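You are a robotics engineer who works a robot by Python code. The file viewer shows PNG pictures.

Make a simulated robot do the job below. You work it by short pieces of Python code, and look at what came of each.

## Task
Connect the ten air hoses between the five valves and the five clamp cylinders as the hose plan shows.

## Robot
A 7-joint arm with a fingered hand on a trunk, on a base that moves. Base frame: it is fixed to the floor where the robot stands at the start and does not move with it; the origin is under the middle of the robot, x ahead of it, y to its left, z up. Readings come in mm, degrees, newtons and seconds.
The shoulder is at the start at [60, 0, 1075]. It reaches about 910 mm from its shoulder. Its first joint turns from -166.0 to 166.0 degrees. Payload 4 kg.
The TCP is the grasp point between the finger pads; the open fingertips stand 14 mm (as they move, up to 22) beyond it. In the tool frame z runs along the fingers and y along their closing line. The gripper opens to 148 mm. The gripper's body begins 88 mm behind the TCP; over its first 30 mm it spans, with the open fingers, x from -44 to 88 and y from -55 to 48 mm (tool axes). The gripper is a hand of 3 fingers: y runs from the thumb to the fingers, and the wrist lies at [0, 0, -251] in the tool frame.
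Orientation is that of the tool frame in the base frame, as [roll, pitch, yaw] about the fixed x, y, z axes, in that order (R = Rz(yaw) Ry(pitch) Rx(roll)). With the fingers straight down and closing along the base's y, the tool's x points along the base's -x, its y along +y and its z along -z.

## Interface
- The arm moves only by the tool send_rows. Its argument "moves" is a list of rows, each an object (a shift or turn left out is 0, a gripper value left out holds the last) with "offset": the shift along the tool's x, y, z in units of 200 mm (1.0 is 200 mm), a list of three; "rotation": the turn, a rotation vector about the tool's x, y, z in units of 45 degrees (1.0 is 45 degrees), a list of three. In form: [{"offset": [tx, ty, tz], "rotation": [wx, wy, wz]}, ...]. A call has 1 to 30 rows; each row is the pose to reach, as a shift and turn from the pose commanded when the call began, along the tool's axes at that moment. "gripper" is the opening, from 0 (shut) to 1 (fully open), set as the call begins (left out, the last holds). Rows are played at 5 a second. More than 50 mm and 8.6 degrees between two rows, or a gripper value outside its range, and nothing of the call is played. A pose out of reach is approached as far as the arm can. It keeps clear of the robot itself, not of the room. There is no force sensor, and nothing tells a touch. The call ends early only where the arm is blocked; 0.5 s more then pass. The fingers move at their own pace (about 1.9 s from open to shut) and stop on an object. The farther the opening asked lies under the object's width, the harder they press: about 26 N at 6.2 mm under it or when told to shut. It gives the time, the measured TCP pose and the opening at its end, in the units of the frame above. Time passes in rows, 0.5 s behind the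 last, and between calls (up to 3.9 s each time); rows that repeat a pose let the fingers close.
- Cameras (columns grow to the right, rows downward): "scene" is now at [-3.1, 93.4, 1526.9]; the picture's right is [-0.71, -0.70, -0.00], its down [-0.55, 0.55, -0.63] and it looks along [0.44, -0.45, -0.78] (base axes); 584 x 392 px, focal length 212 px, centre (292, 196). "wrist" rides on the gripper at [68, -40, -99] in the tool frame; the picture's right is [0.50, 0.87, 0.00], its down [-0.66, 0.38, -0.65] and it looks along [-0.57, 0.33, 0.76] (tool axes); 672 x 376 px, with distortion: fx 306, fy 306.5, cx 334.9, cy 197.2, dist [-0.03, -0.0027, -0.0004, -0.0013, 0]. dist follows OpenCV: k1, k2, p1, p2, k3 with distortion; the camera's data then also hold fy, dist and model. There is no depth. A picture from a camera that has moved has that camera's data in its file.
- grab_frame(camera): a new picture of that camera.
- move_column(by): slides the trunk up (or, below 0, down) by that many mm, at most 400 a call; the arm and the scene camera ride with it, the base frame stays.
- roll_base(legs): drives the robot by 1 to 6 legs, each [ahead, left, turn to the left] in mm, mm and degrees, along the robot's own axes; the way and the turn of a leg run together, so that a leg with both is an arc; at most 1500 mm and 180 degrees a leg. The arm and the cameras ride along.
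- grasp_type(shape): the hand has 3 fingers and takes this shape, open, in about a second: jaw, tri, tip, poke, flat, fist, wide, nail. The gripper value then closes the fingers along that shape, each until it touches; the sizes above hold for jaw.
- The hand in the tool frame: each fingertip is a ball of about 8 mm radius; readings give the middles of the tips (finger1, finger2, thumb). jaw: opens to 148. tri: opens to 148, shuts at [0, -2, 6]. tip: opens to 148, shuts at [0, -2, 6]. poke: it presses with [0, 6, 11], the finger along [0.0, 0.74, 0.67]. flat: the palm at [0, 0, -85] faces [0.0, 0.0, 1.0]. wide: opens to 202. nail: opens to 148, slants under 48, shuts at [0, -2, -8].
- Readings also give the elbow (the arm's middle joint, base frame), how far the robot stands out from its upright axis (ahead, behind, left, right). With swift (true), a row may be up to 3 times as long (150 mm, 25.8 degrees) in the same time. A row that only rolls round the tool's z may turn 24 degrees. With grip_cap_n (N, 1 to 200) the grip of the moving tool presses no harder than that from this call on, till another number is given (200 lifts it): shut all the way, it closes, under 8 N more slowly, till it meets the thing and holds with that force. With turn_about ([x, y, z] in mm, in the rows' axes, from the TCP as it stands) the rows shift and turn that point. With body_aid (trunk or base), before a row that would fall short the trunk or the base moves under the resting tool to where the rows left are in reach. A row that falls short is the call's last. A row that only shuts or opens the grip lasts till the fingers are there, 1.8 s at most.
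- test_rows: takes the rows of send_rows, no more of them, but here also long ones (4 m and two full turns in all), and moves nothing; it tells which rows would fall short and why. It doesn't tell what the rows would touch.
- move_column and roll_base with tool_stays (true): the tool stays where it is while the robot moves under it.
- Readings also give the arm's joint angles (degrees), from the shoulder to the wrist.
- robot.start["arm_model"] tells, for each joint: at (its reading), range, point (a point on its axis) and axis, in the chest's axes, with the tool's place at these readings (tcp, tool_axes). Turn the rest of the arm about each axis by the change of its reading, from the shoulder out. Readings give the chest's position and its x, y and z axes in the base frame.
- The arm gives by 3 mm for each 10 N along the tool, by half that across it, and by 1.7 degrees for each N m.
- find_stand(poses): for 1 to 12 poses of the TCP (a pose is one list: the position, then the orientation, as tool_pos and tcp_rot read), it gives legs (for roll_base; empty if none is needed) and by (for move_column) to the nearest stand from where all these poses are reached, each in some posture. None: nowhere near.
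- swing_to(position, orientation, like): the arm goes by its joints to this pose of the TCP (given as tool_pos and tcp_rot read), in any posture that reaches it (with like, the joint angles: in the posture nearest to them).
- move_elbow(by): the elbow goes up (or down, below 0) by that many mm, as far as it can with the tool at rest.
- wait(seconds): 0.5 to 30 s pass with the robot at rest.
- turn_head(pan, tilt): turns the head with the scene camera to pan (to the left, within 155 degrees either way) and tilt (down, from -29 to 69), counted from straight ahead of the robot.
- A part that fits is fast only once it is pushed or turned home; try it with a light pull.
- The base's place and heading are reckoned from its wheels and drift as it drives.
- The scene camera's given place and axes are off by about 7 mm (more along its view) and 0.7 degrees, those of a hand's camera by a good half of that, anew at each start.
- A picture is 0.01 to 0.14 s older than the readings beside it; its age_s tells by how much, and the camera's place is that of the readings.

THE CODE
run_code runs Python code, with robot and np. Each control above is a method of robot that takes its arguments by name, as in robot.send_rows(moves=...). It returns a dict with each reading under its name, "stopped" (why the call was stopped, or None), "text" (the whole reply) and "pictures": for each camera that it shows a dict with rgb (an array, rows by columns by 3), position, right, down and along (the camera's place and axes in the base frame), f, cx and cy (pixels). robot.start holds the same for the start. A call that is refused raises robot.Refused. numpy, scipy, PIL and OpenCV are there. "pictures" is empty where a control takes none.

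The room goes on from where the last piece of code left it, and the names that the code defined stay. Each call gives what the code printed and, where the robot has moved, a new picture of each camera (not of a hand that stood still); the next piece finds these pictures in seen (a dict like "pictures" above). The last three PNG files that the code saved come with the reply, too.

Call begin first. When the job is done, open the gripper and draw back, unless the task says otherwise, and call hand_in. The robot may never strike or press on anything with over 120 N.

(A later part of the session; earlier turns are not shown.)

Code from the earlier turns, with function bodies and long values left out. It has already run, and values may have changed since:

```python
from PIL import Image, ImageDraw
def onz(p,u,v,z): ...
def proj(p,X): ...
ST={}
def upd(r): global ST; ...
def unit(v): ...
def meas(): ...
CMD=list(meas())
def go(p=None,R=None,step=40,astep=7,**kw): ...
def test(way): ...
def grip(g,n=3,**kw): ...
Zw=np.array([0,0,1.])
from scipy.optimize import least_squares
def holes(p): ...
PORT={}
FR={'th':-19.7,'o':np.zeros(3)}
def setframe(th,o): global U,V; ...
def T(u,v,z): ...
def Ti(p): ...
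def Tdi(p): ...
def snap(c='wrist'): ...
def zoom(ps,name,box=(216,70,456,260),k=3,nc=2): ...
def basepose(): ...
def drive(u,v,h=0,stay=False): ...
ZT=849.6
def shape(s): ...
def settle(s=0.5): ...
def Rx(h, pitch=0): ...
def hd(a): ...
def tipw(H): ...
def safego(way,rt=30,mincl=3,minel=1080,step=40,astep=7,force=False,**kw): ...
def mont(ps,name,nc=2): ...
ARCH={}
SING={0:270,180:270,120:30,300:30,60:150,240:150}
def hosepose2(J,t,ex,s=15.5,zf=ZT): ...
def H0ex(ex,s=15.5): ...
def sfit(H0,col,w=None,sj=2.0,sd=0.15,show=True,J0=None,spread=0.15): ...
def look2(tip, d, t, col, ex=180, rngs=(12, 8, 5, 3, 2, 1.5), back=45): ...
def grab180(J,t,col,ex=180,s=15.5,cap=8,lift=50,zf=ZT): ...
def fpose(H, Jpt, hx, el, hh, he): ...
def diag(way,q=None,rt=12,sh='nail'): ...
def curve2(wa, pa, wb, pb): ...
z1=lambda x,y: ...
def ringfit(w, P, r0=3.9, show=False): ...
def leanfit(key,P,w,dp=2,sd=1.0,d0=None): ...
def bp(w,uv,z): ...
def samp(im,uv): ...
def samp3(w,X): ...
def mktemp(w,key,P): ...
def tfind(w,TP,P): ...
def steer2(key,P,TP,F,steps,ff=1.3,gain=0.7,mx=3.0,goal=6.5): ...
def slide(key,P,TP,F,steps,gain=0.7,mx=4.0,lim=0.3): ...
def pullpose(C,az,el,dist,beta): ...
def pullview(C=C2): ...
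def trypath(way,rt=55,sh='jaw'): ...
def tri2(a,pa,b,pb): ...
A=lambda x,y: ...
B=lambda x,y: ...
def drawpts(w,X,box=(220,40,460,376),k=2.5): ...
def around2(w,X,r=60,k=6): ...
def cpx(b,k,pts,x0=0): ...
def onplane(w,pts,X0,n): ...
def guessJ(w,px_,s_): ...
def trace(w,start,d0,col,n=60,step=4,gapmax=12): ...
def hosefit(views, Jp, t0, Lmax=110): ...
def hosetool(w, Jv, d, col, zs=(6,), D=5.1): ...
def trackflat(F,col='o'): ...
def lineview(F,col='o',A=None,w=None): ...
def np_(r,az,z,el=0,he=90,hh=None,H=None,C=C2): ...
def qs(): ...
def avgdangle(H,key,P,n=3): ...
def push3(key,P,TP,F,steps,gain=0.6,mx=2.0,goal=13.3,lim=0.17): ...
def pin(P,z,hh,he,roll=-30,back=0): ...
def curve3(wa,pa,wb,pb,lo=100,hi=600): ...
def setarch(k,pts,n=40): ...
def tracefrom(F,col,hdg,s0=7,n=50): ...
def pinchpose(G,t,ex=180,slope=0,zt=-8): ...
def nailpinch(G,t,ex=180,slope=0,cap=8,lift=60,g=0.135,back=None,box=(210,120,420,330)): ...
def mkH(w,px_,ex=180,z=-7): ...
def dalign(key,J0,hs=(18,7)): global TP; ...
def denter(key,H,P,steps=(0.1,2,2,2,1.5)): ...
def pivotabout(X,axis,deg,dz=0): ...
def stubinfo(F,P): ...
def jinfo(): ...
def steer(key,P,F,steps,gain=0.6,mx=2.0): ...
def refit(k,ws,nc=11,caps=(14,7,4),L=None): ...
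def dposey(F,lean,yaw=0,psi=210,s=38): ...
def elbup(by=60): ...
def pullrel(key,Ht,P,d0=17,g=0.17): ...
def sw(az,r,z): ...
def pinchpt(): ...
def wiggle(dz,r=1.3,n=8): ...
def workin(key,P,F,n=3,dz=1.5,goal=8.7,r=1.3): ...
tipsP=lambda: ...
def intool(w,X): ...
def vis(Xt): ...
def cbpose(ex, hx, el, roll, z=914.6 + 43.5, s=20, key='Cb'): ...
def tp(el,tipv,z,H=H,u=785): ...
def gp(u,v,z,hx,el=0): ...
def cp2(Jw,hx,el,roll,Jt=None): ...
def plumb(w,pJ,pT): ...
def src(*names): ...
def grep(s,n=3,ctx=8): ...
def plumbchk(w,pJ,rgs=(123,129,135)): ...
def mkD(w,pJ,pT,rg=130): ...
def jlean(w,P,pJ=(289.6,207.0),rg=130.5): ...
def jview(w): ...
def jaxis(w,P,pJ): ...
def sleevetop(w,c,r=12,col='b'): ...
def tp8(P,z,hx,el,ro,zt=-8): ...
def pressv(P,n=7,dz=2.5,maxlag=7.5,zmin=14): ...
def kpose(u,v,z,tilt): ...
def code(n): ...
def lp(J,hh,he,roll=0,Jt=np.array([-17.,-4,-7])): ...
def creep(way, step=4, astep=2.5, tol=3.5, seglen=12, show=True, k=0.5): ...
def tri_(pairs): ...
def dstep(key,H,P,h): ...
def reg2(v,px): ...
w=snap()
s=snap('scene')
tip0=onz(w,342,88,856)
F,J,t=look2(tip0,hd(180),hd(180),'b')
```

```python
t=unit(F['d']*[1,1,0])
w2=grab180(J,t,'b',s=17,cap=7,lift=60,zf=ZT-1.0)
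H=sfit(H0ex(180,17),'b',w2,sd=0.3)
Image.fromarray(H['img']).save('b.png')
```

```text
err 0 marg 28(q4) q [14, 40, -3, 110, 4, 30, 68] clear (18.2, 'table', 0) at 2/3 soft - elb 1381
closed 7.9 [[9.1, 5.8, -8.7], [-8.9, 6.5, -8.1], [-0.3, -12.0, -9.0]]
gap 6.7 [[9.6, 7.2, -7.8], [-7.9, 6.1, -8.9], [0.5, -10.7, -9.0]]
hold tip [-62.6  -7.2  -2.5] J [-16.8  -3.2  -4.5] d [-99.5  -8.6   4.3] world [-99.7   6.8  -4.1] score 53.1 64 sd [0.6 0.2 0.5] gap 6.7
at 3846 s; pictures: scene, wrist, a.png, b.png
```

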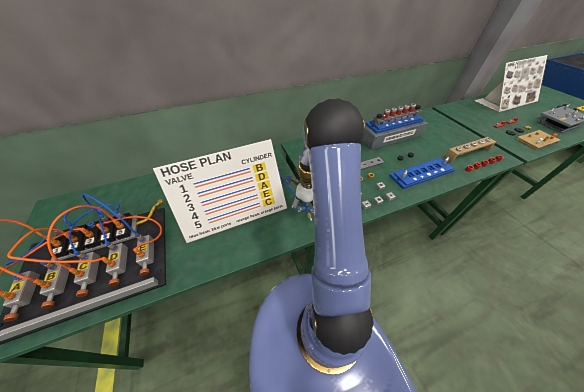

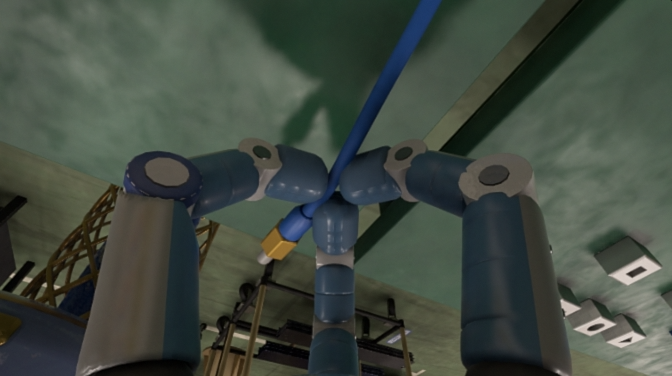

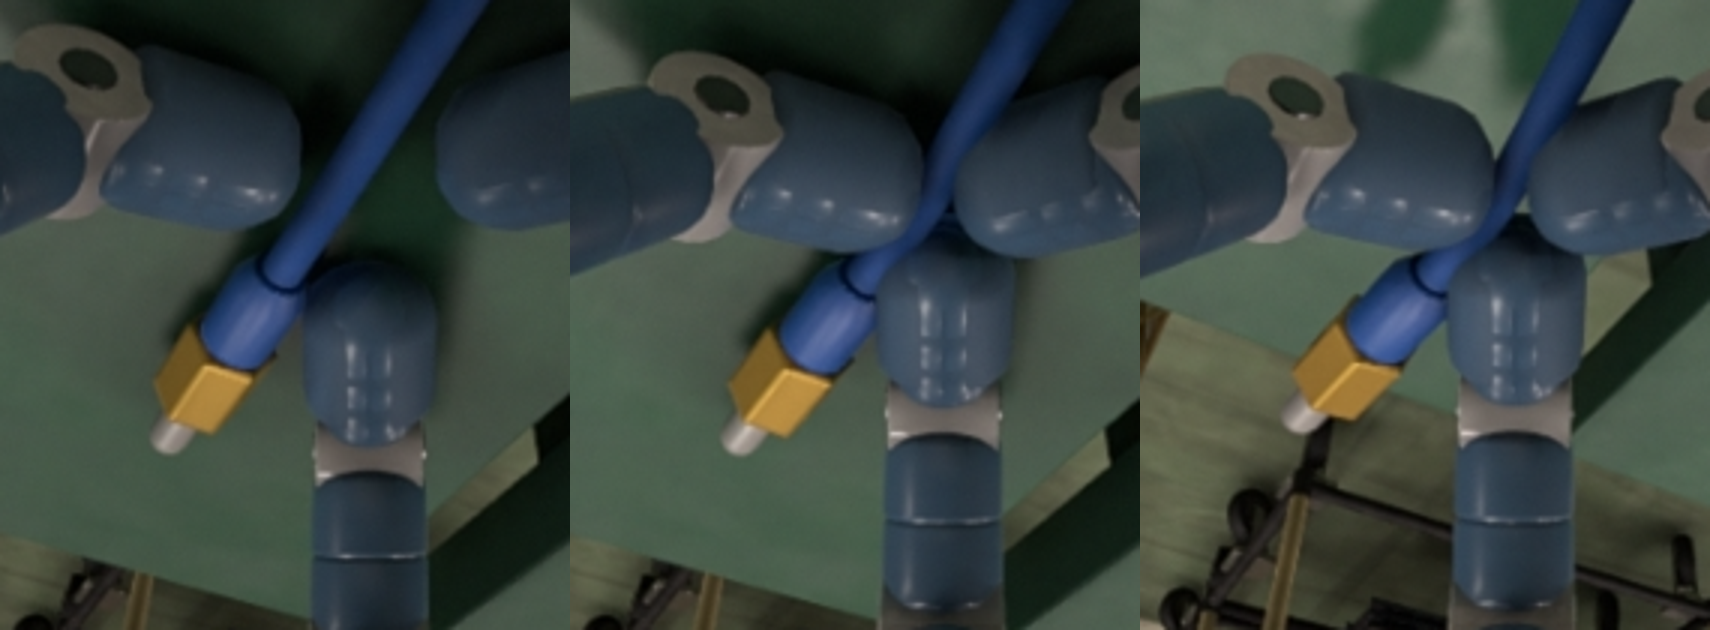

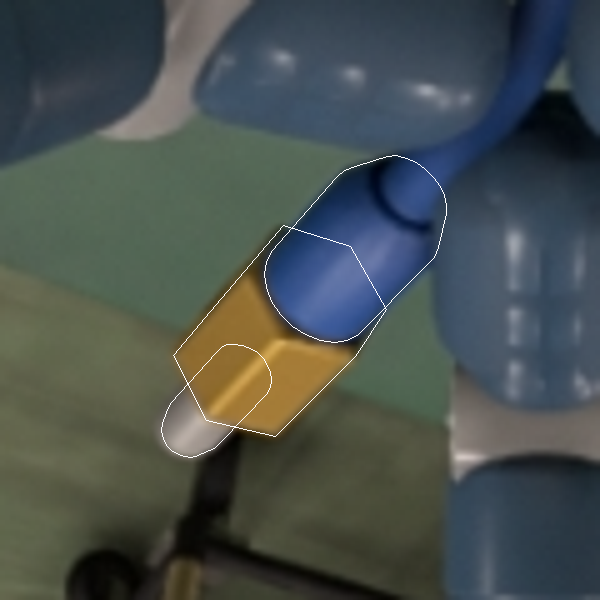

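```python
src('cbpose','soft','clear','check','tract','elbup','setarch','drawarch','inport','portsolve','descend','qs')
print({k:np.array(Ti(np.array(v))).round().astype(int)[::max(1,len(v)//12)].tolist() for k,v in ARCH.items()})
```

```text
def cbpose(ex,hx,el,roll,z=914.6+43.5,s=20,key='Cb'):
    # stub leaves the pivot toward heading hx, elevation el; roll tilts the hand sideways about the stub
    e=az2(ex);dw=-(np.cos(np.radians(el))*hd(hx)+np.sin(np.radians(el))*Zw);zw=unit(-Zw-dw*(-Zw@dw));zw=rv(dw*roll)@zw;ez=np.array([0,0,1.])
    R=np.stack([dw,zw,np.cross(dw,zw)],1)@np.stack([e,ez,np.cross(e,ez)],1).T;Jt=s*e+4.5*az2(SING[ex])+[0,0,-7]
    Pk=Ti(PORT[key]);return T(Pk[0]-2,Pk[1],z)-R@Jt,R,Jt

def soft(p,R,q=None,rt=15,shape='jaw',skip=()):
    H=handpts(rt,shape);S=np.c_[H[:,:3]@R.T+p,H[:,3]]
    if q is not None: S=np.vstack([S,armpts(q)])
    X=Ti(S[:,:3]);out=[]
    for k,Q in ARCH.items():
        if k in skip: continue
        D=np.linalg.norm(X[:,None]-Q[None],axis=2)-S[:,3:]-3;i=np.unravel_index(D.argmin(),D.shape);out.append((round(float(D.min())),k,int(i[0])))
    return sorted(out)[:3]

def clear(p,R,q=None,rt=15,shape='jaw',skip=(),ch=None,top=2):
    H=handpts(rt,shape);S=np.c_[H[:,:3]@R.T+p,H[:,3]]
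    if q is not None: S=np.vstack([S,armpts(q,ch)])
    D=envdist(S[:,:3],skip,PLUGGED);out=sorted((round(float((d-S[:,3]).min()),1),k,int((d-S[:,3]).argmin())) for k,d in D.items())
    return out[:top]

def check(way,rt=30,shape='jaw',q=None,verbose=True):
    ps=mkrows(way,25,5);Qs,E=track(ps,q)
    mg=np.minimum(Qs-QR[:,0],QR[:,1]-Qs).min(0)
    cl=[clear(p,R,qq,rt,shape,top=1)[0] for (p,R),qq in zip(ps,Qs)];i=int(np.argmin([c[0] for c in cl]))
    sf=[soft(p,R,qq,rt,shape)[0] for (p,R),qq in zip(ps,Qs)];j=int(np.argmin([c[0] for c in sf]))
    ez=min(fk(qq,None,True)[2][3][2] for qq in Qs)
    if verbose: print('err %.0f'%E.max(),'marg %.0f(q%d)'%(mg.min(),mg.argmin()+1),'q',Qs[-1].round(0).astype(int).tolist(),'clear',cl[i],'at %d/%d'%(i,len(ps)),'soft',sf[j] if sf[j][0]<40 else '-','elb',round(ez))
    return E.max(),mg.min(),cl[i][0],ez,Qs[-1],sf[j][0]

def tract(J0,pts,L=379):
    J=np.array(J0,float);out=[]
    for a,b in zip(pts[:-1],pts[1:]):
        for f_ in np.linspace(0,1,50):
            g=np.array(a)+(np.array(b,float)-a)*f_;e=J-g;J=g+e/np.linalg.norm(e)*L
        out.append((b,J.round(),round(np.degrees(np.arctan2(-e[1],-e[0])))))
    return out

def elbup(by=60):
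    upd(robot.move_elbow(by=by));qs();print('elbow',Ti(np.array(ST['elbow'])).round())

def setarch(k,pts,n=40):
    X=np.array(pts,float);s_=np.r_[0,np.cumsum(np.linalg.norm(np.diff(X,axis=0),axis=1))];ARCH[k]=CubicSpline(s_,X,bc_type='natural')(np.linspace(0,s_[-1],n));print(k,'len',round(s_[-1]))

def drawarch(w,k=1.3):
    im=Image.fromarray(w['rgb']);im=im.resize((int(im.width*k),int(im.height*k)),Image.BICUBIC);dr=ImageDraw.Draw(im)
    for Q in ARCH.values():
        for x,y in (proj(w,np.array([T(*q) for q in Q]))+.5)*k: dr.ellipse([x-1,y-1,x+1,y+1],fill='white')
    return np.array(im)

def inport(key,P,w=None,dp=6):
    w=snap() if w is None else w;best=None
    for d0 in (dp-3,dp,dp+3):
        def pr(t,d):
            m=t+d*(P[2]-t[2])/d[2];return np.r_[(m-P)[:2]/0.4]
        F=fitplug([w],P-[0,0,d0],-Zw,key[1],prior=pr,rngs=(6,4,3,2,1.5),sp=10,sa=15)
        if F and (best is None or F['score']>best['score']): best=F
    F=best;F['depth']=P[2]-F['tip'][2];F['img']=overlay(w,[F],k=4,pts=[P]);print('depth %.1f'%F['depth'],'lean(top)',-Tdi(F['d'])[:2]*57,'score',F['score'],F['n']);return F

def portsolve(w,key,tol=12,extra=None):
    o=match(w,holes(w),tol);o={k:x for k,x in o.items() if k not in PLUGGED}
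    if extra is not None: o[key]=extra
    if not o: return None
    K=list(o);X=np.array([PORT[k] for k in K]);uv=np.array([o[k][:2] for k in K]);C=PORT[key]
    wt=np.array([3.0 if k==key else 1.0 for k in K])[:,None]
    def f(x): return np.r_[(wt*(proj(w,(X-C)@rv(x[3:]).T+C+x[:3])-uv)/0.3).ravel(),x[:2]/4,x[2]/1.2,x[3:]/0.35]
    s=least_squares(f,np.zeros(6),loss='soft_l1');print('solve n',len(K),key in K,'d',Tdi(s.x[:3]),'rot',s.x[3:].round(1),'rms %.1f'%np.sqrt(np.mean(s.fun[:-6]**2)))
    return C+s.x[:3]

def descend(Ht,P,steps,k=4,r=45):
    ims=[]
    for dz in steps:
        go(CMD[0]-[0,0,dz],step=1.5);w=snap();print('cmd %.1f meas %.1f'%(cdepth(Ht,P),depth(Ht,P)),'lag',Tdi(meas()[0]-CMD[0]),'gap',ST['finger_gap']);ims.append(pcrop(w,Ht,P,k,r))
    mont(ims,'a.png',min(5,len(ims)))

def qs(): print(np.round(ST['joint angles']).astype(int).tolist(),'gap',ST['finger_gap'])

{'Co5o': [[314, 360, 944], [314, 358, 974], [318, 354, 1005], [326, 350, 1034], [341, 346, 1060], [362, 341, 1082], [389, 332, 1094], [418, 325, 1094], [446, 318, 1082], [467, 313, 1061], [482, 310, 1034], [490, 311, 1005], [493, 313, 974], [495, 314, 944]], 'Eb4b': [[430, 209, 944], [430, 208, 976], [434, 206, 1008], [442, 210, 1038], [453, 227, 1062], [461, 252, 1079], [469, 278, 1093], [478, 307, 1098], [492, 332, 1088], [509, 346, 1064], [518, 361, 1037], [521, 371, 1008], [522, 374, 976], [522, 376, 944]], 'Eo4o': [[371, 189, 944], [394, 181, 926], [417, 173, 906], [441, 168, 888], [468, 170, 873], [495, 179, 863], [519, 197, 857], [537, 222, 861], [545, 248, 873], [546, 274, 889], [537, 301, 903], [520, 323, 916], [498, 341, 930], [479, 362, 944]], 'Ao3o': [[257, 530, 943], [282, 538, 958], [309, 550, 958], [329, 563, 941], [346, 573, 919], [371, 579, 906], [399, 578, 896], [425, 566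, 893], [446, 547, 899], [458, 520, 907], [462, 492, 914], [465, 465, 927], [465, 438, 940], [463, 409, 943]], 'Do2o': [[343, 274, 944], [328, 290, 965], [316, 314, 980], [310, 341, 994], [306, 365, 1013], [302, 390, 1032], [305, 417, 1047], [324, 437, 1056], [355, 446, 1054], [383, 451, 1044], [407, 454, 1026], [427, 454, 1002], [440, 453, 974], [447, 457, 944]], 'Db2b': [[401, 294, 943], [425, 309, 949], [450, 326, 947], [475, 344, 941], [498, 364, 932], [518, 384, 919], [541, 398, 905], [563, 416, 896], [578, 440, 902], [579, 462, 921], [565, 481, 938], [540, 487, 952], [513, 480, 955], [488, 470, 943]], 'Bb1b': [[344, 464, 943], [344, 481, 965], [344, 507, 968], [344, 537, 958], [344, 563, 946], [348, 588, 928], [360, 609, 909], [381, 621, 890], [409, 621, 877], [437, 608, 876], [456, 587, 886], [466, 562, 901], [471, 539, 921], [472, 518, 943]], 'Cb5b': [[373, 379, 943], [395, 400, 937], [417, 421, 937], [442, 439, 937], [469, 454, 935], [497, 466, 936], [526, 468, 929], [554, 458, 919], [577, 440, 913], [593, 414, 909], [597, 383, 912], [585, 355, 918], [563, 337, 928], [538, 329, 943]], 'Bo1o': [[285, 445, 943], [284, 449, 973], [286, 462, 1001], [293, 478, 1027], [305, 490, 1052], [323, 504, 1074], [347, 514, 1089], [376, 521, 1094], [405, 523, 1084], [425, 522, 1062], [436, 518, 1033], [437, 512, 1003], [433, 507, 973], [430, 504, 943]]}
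at 3846 s; pictures: none, as the robot has not moved
```

```python
c,R=hosepose2(J,t,180,s=17);go(c+[0,0,12],R,step=10);go(c+[0,0,-1],R,step=4);print(Tdi(meas()[0]-CMD[0]),Ti(meas()[0]))
print(grip(0.15,n=3));go(c+[0,0,-4.5],R,step=2);w0=snap();print(Tdi(meas()[0]-CMD[0]),Ti(meas()[0]),ST['fingertips'])
print(grip(0.0,n=7,grip_cap_n=6));w1=snap();print(Tdi(meas()[0]-CMD[0]))
go(c+[0,0,20],R,step=6);go(c+[0,0,60],R,step=10);settle(1);w2=snap();H=sfit(H0ex(180,17),'b',w2,sd=0.3);zoom([w0,w1,w2],'a.png',(210,120,400,330),3,3)
```

```text
[-1.  -1.3  0.6] [ 388.4 -546.7  848.3]
(20.9, [[14.6, 7.5, -8.8], [-14.1, 7.5, -10.0], [-0.2, -16.5, -9.1]])
[-0.6 -0.1  3.5] [ 388.7 -545.6  847.7] [[16.3, 9.7, -9.5], [-16.1, 8.3, -9.2], [-0.3, -19.0, -8.8]]
(10.2, [[8.4, 5.5, -9.1], [-8.9, 5.9, -9.5], [0.3, -11.2, -9.0]])
[-0.3 -1.   3.1]
hold tip [-62.4  -7.8  -5.2] J [-16.6  -3.4  -5.6] d [-99.5  -9.6   0.9] world [-99.7   7.8  -0.6] score 60.5 70 sd [0.6 0.2 0.5] gap 8.6
at 3856 s; pictures: scene, wrist, a.png
```

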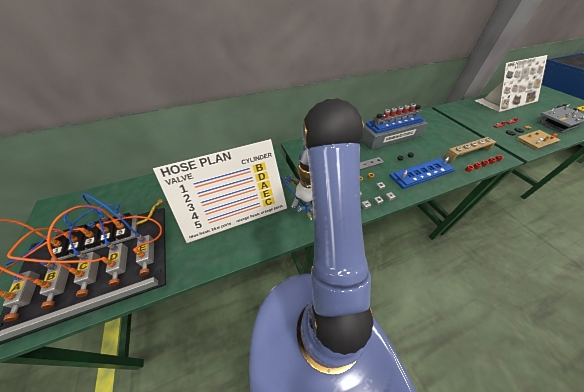

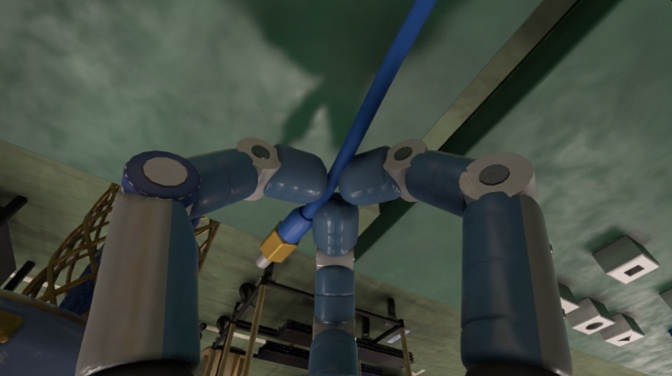

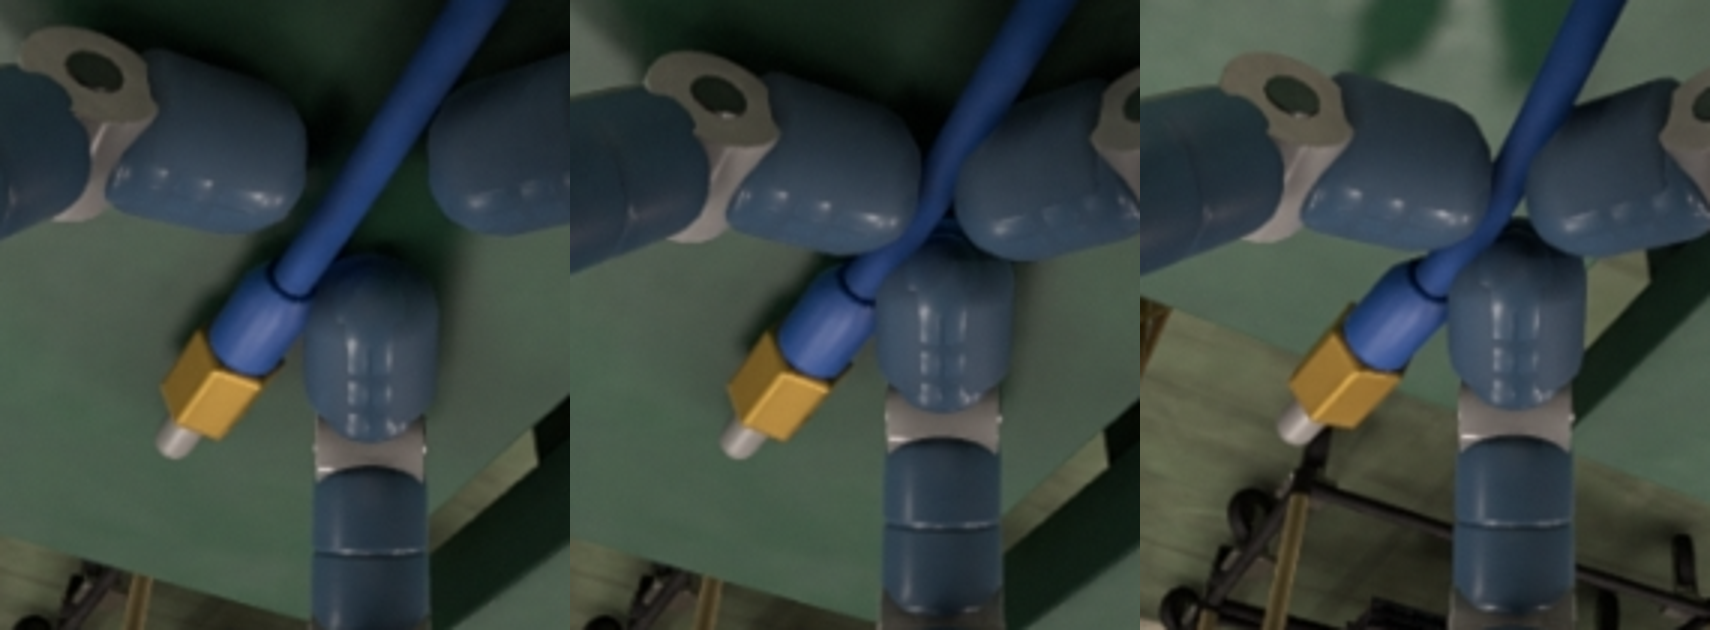

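```python
print(grip(0,n=3,grip_cap_n=12));H=sfit(H,'b',sd=0.3)
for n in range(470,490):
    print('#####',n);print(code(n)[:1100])
```

```text
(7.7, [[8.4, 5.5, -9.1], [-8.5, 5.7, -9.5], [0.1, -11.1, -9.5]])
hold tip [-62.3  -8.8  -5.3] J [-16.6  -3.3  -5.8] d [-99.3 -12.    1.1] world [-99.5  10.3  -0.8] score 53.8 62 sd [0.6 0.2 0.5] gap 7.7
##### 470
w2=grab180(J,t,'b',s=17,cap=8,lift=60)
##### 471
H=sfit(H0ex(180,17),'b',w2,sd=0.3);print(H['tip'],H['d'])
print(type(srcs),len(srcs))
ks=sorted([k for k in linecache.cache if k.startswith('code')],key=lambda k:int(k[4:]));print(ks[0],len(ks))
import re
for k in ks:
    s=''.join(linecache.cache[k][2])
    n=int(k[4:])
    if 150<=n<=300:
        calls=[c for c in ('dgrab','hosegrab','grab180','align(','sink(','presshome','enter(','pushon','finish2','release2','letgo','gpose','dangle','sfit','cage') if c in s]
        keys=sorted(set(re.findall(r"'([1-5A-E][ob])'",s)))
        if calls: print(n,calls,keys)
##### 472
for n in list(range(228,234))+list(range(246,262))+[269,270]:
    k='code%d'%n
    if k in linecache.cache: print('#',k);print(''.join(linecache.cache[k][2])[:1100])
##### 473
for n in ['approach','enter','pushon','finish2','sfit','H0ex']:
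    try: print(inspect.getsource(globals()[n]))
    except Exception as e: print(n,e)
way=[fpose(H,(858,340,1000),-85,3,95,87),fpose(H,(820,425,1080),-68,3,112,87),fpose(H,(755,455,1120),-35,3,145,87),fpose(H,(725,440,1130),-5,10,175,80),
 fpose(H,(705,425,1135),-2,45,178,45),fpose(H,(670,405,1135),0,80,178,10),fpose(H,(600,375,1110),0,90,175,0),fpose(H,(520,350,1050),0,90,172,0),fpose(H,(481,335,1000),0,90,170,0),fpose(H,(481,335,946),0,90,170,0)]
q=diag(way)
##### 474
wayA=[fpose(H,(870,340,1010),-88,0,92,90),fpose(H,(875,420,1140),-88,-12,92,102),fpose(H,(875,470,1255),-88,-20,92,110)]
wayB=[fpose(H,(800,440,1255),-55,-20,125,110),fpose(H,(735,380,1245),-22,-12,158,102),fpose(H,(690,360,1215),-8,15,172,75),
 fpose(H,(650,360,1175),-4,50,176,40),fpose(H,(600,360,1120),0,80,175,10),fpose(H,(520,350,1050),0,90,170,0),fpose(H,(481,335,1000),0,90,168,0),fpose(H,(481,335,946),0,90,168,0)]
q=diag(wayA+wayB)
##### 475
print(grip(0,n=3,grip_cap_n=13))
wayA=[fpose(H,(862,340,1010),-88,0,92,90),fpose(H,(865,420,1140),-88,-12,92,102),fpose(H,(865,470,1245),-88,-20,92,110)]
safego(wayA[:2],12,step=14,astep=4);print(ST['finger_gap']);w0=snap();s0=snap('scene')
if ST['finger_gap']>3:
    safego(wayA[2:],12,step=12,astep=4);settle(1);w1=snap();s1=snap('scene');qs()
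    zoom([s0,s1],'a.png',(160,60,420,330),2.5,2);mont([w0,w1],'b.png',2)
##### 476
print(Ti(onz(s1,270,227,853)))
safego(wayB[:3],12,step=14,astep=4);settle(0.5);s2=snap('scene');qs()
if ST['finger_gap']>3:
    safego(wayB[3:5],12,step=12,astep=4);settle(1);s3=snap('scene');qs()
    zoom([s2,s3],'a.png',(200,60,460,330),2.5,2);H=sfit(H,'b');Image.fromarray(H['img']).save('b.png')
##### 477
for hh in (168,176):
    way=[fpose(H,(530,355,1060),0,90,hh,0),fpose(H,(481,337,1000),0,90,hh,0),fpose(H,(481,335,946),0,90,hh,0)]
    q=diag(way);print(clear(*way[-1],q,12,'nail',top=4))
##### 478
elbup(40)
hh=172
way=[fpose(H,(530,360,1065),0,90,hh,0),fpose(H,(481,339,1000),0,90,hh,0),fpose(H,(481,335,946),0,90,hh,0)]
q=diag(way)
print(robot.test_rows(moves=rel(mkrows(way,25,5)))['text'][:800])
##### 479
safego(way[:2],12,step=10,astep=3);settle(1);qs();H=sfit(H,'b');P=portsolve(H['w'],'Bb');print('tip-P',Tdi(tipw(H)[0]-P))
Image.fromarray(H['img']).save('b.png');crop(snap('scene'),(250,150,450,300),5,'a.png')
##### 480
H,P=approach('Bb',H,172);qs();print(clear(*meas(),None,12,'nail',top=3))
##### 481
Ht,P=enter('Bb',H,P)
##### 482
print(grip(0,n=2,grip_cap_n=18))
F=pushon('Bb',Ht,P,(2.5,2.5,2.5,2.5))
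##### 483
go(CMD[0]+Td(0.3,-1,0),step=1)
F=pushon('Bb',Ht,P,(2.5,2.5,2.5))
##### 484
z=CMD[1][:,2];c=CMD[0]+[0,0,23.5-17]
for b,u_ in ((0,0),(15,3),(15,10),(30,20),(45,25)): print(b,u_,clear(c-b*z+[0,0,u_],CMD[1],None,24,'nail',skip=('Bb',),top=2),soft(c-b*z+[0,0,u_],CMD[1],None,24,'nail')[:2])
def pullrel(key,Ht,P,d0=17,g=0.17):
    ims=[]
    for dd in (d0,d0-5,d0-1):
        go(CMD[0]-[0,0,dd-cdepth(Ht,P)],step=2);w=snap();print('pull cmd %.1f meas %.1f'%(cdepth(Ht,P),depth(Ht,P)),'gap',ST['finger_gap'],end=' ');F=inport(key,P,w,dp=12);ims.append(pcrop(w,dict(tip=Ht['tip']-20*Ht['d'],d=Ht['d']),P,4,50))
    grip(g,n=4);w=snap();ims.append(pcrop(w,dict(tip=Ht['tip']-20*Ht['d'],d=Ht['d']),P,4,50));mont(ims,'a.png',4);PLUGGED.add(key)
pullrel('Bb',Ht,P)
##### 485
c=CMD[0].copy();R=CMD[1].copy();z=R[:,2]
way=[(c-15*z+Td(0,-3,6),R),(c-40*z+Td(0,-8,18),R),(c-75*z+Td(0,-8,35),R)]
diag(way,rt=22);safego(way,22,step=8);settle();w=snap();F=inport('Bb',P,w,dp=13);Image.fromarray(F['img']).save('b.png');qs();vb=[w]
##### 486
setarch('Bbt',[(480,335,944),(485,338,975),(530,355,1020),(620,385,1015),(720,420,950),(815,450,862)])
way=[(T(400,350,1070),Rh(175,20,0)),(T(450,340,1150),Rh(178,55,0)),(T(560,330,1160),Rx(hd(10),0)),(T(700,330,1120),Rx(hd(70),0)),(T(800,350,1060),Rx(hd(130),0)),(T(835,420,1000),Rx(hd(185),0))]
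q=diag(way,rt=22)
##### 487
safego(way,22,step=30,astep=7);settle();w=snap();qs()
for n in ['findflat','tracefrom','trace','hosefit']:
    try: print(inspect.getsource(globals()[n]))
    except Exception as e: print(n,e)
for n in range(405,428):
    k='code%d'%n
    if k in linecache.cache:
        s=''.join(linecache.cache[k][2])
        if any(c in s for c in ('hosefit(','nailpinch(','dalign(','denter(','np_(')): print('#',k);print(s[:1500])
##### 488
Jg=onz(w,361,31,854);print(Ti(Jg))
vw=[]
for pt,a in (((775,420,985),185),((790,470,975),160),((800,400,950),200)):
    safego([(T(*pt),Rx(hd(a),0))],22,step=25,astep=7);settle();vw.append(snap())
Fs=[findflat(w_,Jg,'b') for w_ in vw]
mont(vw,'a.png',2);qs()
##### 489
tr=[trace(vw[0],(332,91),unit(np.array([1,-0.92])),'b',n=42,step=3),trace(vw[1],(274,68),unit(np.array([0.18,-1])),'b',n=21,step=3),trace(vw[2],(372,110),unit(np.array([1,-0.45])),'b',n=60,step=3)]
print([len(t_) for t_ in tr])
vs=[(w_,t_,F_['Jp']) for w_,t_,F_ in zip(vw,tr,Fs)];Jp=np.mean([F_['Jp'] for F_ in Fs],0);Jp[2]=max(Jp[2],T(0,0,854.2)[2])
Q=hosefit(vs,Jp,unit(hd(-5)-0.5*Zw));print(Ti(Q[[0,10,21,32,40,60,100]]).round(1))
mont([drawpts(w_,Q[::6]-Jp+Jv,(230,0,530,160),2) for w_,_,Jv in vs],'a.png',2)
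at 3857 s; pictures: scene, wrist
```

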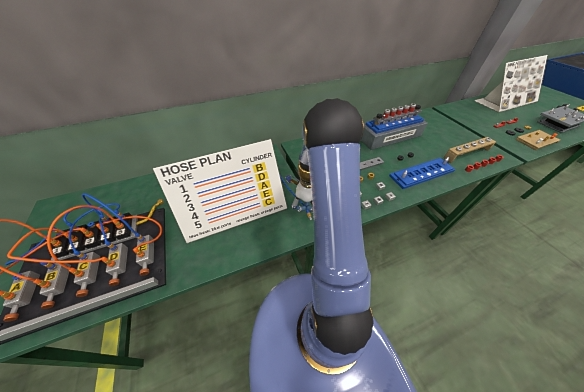

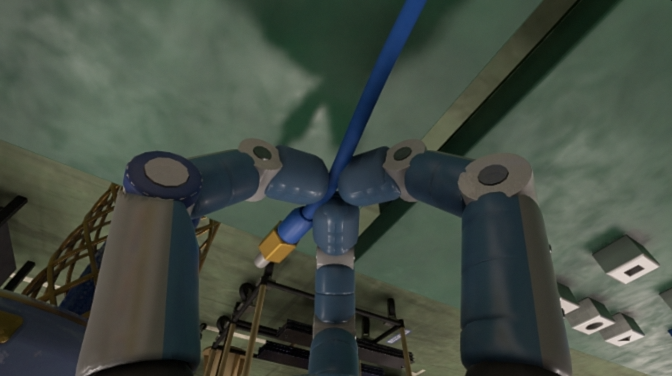

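```python
print({k:(np.round(Q.min(0)).astype(int).tolist(),np.round(Q.max(0)).astype(int).tolist()) for k,Q in ARCH.items()})
wayA=[fpose(H,(372,-545,1000),0,-3,180,93),fpose(H,(345,-545,1110),0,-15,90,65),fpose(H,(325,-545,1210),0,-35,90,30),fpose(H,(320,-545,1300),0,-58,95,5),fpose(H,(320,-540,1380),10,-72,100,0)]
wayB=[fpose(H,(330,-520,1390),45,-75,135,0),fpose(H,(340,-480,1390),80,-75,170,0)]
q=diag(wayA+wayB)
print(test(wayA+wayB)[:600]);print(ST['chest'] if 'chest' in ST else list(ST))
```

```text
{'Co5o': ([419, 143, 945], [577, 245, 1097]), 'Eb4b': ([482, 61, 945], [622, 195, 1099]), 'Eo4o': ([420, 16, 858], [614, 195, 945]), 'Ao3o': ([420, 245, 893], [607, 438, 961]), 'Do2o': ([407, 155, 945], [577, 316, 1057]), 'Db2b': ([481, 155, 897], [703, 296, 958]), 'Bb1b': ([481, 335, 876], [628, 472, 970]), 'Cb5b': ([482, 144, 910], [701, 288, 944]), 'Bo1o': ([419, 335, 944], [586, 381, 1095])}
[ 388. -546.  993.] wr [ 404. -546. 1244.] [13, 27, -4, 104, 1, 52, 65] err 0 (77.0, 'sign', 40) [(531, 'Eo4o', 40), (533, 'Eb4b', 40)]
[ 360. -549. 1101.] wr [ 421. -440. 1319.] [-6, 21, -10, 99, -24, 75, 85] err 0 (119.3, 'sign', 40) [(504, 'Eb4b', 40), (521, 'Eo4o', 40)]
[ 338. -551. 1199.] wr [ 402. -324. 1286.] [-21, 22, -10, 104, -55, 96, 87] err 0 (165.4, 'sign', 40) [(416, 'Eb4b', 39), (467, 'Eo4o', 39)]
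[ 330. -551. 1286.] wr [ 326. -300. 1280.] [-27, 12, -9, 119, -79, 102, 67] err 0 (247.6, 'sign', 7) [(416, 'Eb4b', 39), (454, 'Eo4o', 39)]
[ 327. -545. 1364.] wr [ 285. -297. 1362.] [-29, -1, -7, 119, -85, 100, 39] err 0 (301.9, 'sign', 7) [(475, 'Eb4b', 39), (518, 'Eo4o', 39)]
[ 338. -520. 1374.] wr [ 161. -342. 1371.] [-32, -25, -8, 138, -102, 73, 32] err 0 (324.2, 'sign', 7) [(570, 'Eb4b', 39), (593, 'Eo4o', 39)]
[ 347. -476. 1374.] wr [ 100. -431. 1371.] [-40, -47, -22, 146, -121, 38, 27] err 2 (332.5, 'sign', 3) [(593, 'Eb4b', 7), (622, 'Eo4o', 42)]
every row is in reach
fingertips at the last pose, as now bent (base frame): [[181.0, -547.0, 1366.0], [180.0, -549.0, 1383.0], [173.0, -563.0, 1372.0]]
['stopped', 't', 'tool_pos', 'tcp_rot', 'finger_gap', 'shape', 'fingertips', 'joint angles', 'elbow', "joints allow a turn about the tool's z of", 'trunk travel left (down, up)', 'robot x, y, heading', 'stands out', 'chest position', 'chest axes', 'head pan, tilt']
at 3857 s; pictures: scene, wrist
```

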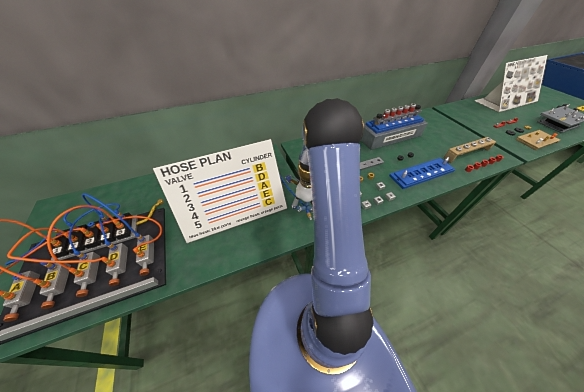

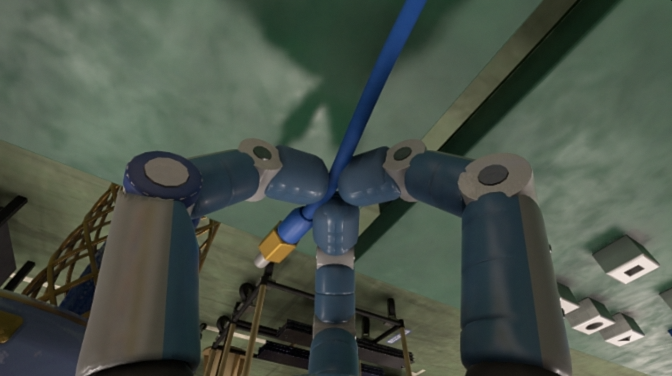

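```python
print(ST['trunk travel left (down, up)'])
safego(wayA[:2],12,step=12,astep=4);qs();s0=snap('scene');w0=snap()
if ST['finger_gap']>4:
    safego(wayA[2:3],12,step=12,astep=4);qs();s1=snap('scene');w1=snap();zoom([s0,s1],'a.png',(200,80,420,300),3,2);mont([w0,w1],'b.png',2)
```

```text
[-581.0, 9.0]
err 0 marg 38(q4) q [-6, 21, -10, 99, -24, 75, 85] clear (49.0, 'sign', 40) at 0/10 soft - elb 1410
[-6, 21, -11, 100, -24, 75, 85] gap 7.5
err 0 marg 19(q6) q [-22, 22, -11, 104, -55, 96, 87] clear (122.9, 'sign', 40) at 0/9 soft - elb 1445
[-20, 22, -9, 105, -56, 96, 87] gap 7.6
at 3864 s; pictures: scene, wrist, a.png, b.png
```

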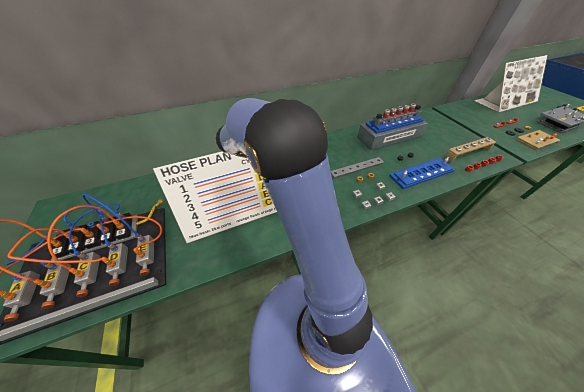

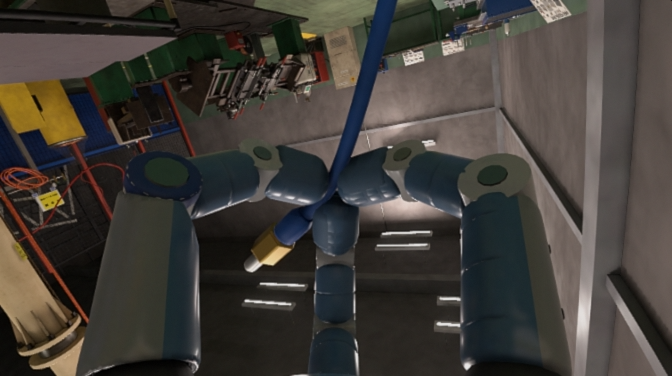

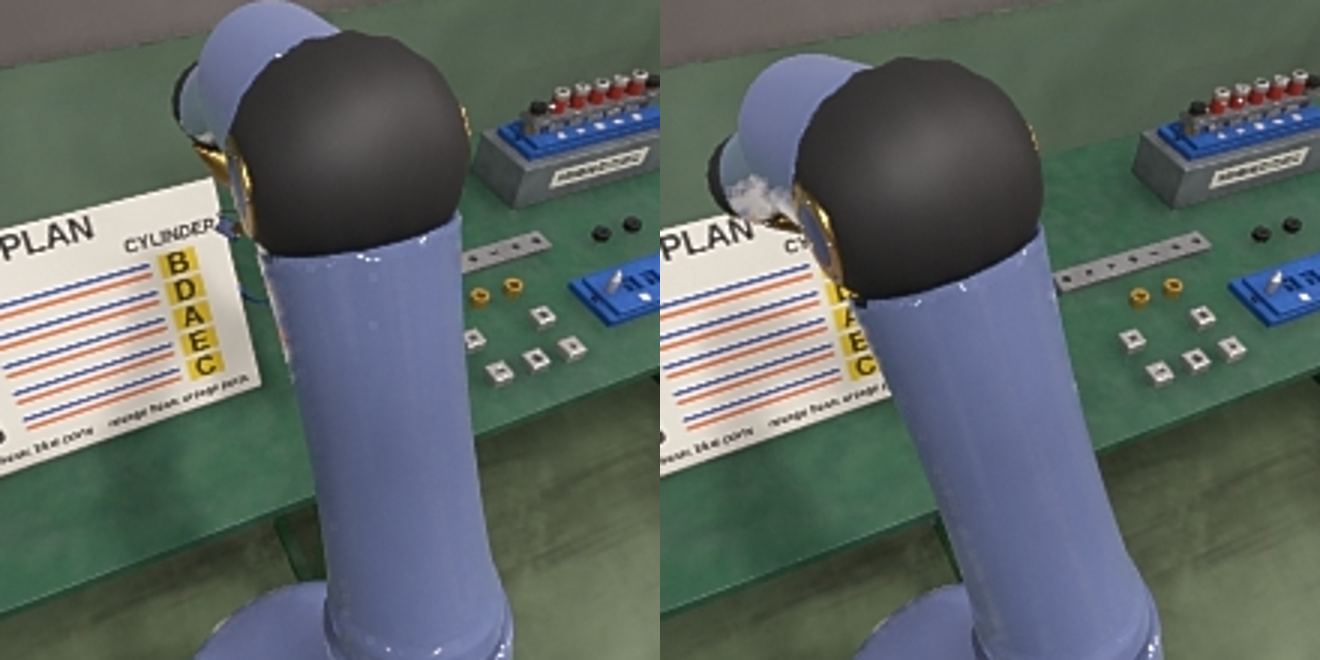

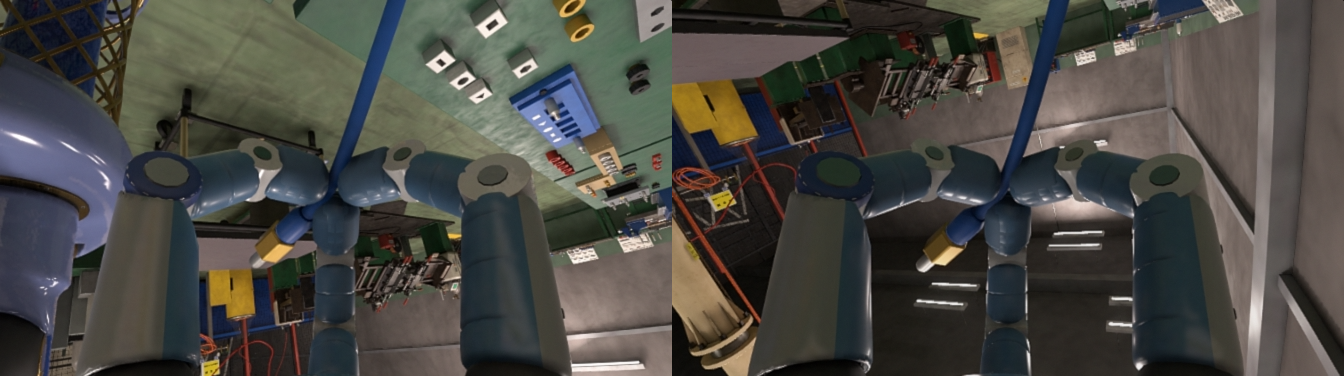

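```python
Hs=H
Ha=sfit(H,'b',w0,sd=0.4);Hb=sfit(Ha,'b',w1,sd=0.4);print('g in tool',(meas()[1].T@-Zw).round(2))
mont([Ha['img'],Hb['img']],'a.png',2)
```

```text
hold tip [-61.3 -11.4  -6.5] J [-15.9  -3.9  -7. ] d [-98.7 -16.2   1.1] world [-97.    4.3  24.1] score 44.1 54 sd [0.7 0.2 0.6] gap 7.6
hold tip [-60.1 -14.1 -11.4] J [-15.4  -3.8  -7.2] d [-97.1 -22.2  -9. ] world [-83.7  13.2  53.1] score 44.4 55 sd [0.8 0.2 0.6] gap 7.6
g in tool [ 0.7 -0.7  0.3]
at 3864 s; pictures: a.png
```

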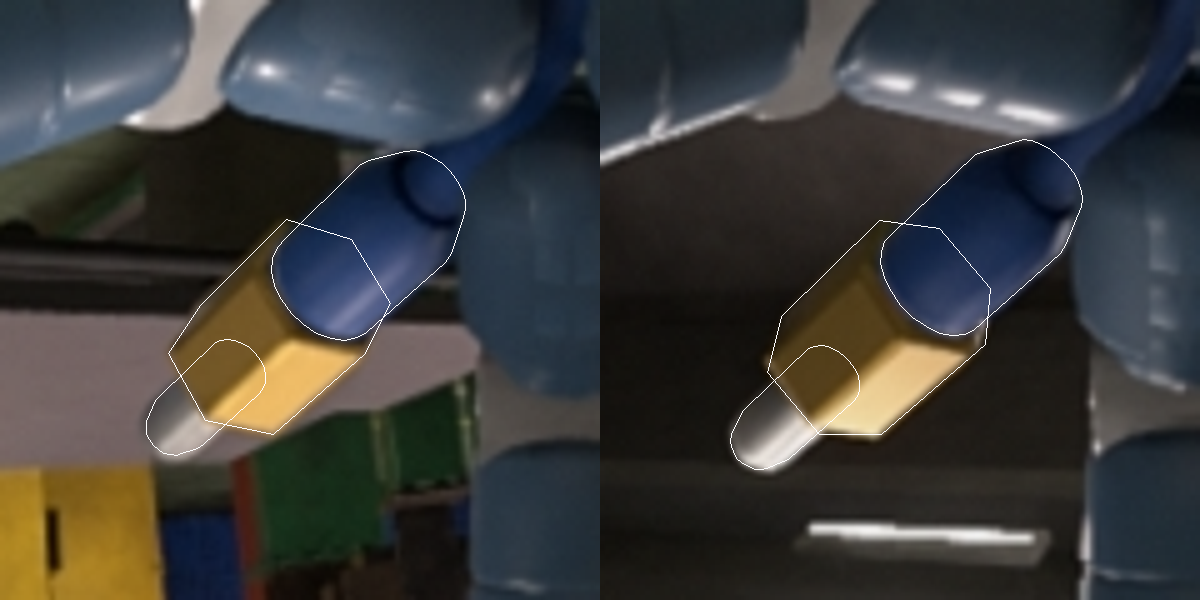

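```python
wayA=[fpose(H,(322,-545,1260),0,-47,92,15),fpose(H,(320,-545,1305),0,-58,95,5),fpose(H,(320,-540,1380),10,-72,100,0)]
safego(wayA[:2],12,step=9,astep=3);qs();settle(1)
if ST['finger_gap']>4:
    safego(wayA[2:],12,step=10,astep=3);qs();settle(2);w1=snap();s1=snap('scene');Hb=sfit(Hb,'b',w1,sd=0.4)
    zoom([s1],'a.png',(160,60,420,300),4,1)
```

```text
err 0 marg 13(q6) q [-26, 11, -7, 119, -79, 102, 66] clear (172.8, 'sign', 40) at 0/9 soft - elb 1447
[-26, 12, -8, 119, -79, 102, 67] gap 7.0
err 0 marg 13(q6) q [-28, -1, -6, 119, -85, 100, 39] clear (262.1, 'sign', 7) at 0/4 soft - elb 1473
[-27, 0, -6, 119, -86, 100, 40] gap 7.0
hold tip [-56.4 -13.1 -15.7] J [-12.   -3.9  -7.9] d [-96.5 -19.8 -17. ] world [-40.6  11.6  90.6] score 51.6 63 sd [0.9 0.2 0.7] gap 6.9
at 3873 s; pictures: scene, wrist, a.png
```

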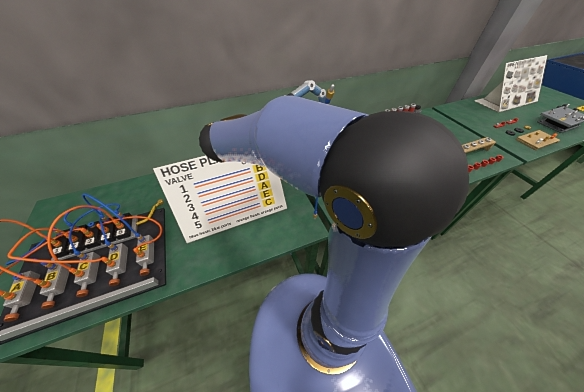

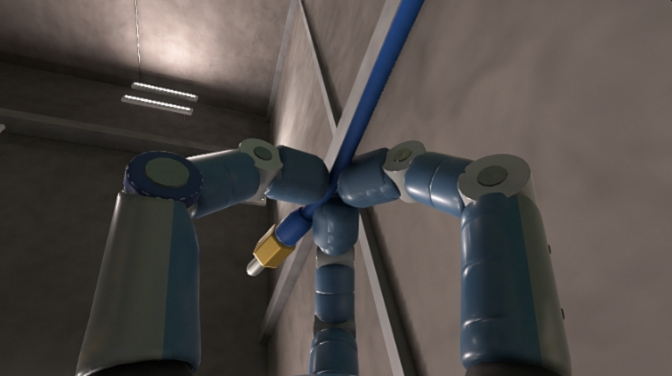

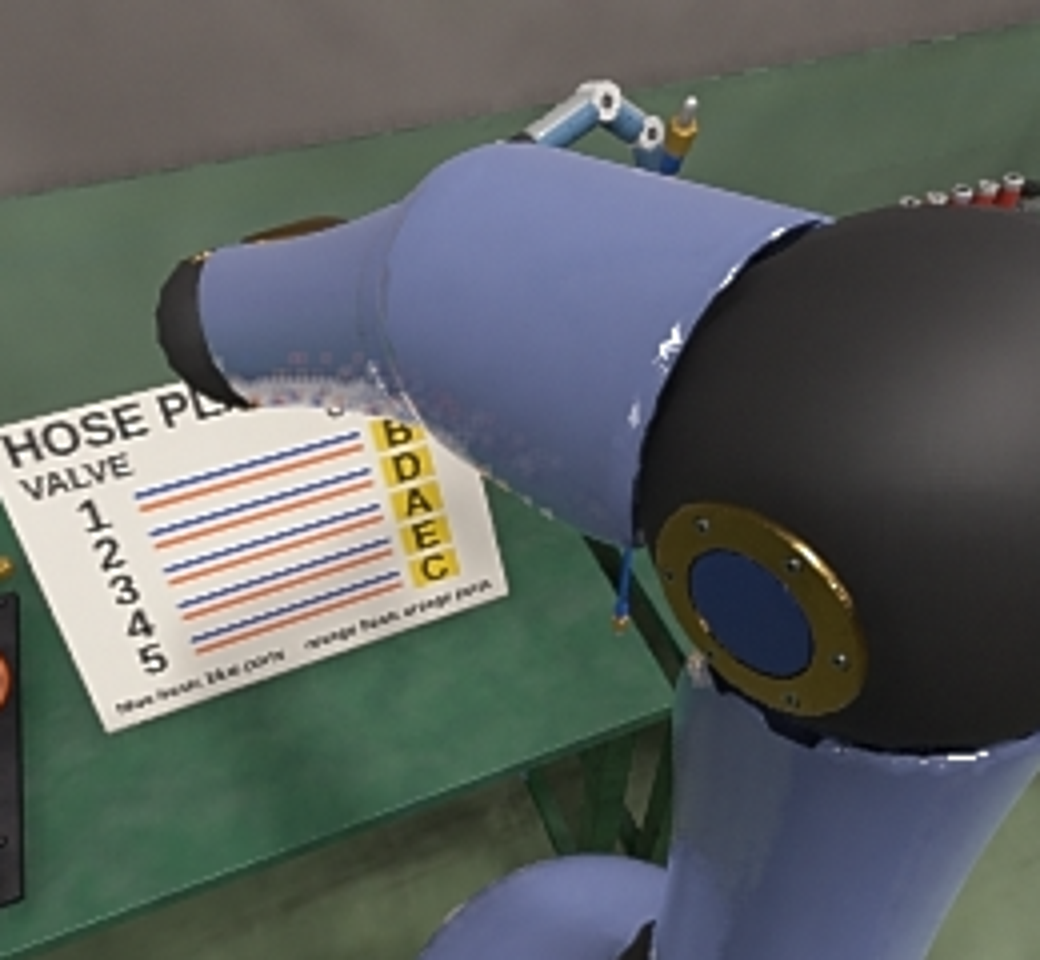

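```python
for z in (930,940,950,960): print(Ti(onz(s1,315,216.5,z)).round())
print(Ti(tipw(Hb)[0]),Ti(meas()[0]+meas()[1]@Hb['J']),ST['stands out'])
Image.fromarray(Hb['img']).save('b.png')
drive(-91,-200,0);settle(1);qs();s1=snap('scene');print(Ti(CMD[0]))
```

```text
[ 329. -540.  929.]
[ 323. -536.  939.]
[ 317. -532.  949.]
[ 311. -528.  959.]
[ 298.6 -531.9 1414.6] [ 319.4 -538.  1373.3] [462.0, 334.0, 315.0, 320.0]
base (array([ -86.8, -200.1]), np.float64(-0.6331735257390143)) [461.0, 336.0, 322.0, 266.0]
[-27, 0, -6, 119, -86, 100, 40] gap 6.9
[ 327.7 -328.3 1363.8]
at 3876 s; pictures: scene, wrist, b.png
```

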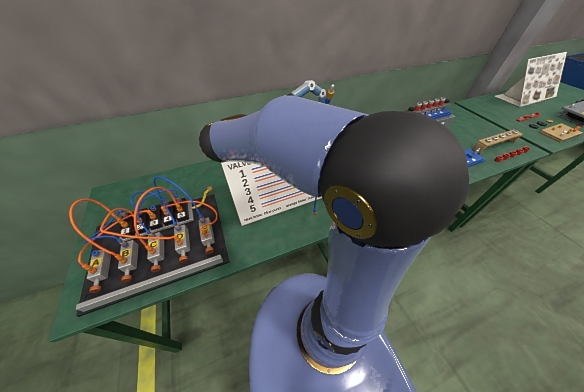

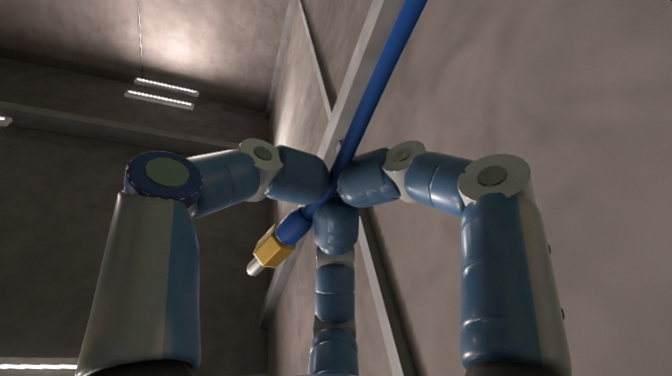

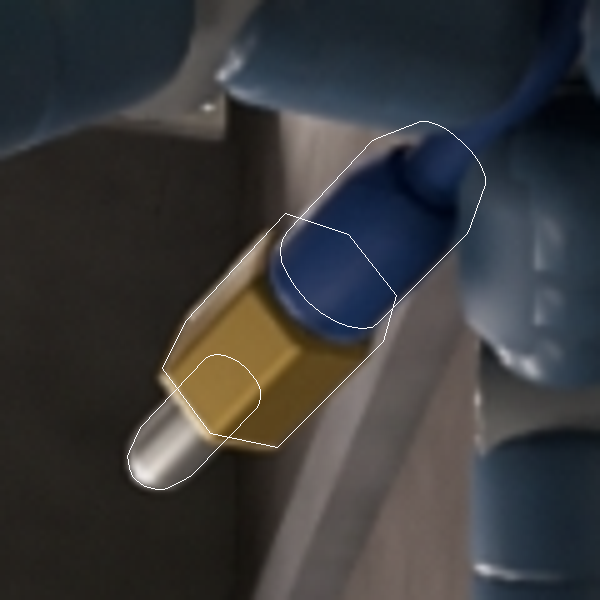

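```python
drive(-91,200,0);qs();s2=snap('scene')
if ST['finger_gap']>4:
    drive(-91,640,0);qs();s3=snap('scene');upd(robot.turn_head(pan=70,tilt=45));s4=snap('scene')
    mont([s2['rgb'],s3['rgb'],s4['rgb']],'a.png',3)
```

```text
base (array([-88.7, 207.9]), np.float64(-0.43317352573901147)) [462.0, 333.0, 315.0, 317.0]
[-27, 0, -6, 119, -86, 100, 40] gap 6.9
base (array([-97.1, 642.8]), np.float64(-0.43317352573901147)) [462.0, 333.0, 318.0, 309.0]
[-27, 0, -6, 119, -86, 100, 40] gap 6.9
at 3889 s; pictures: scene, wrist, a.png
```

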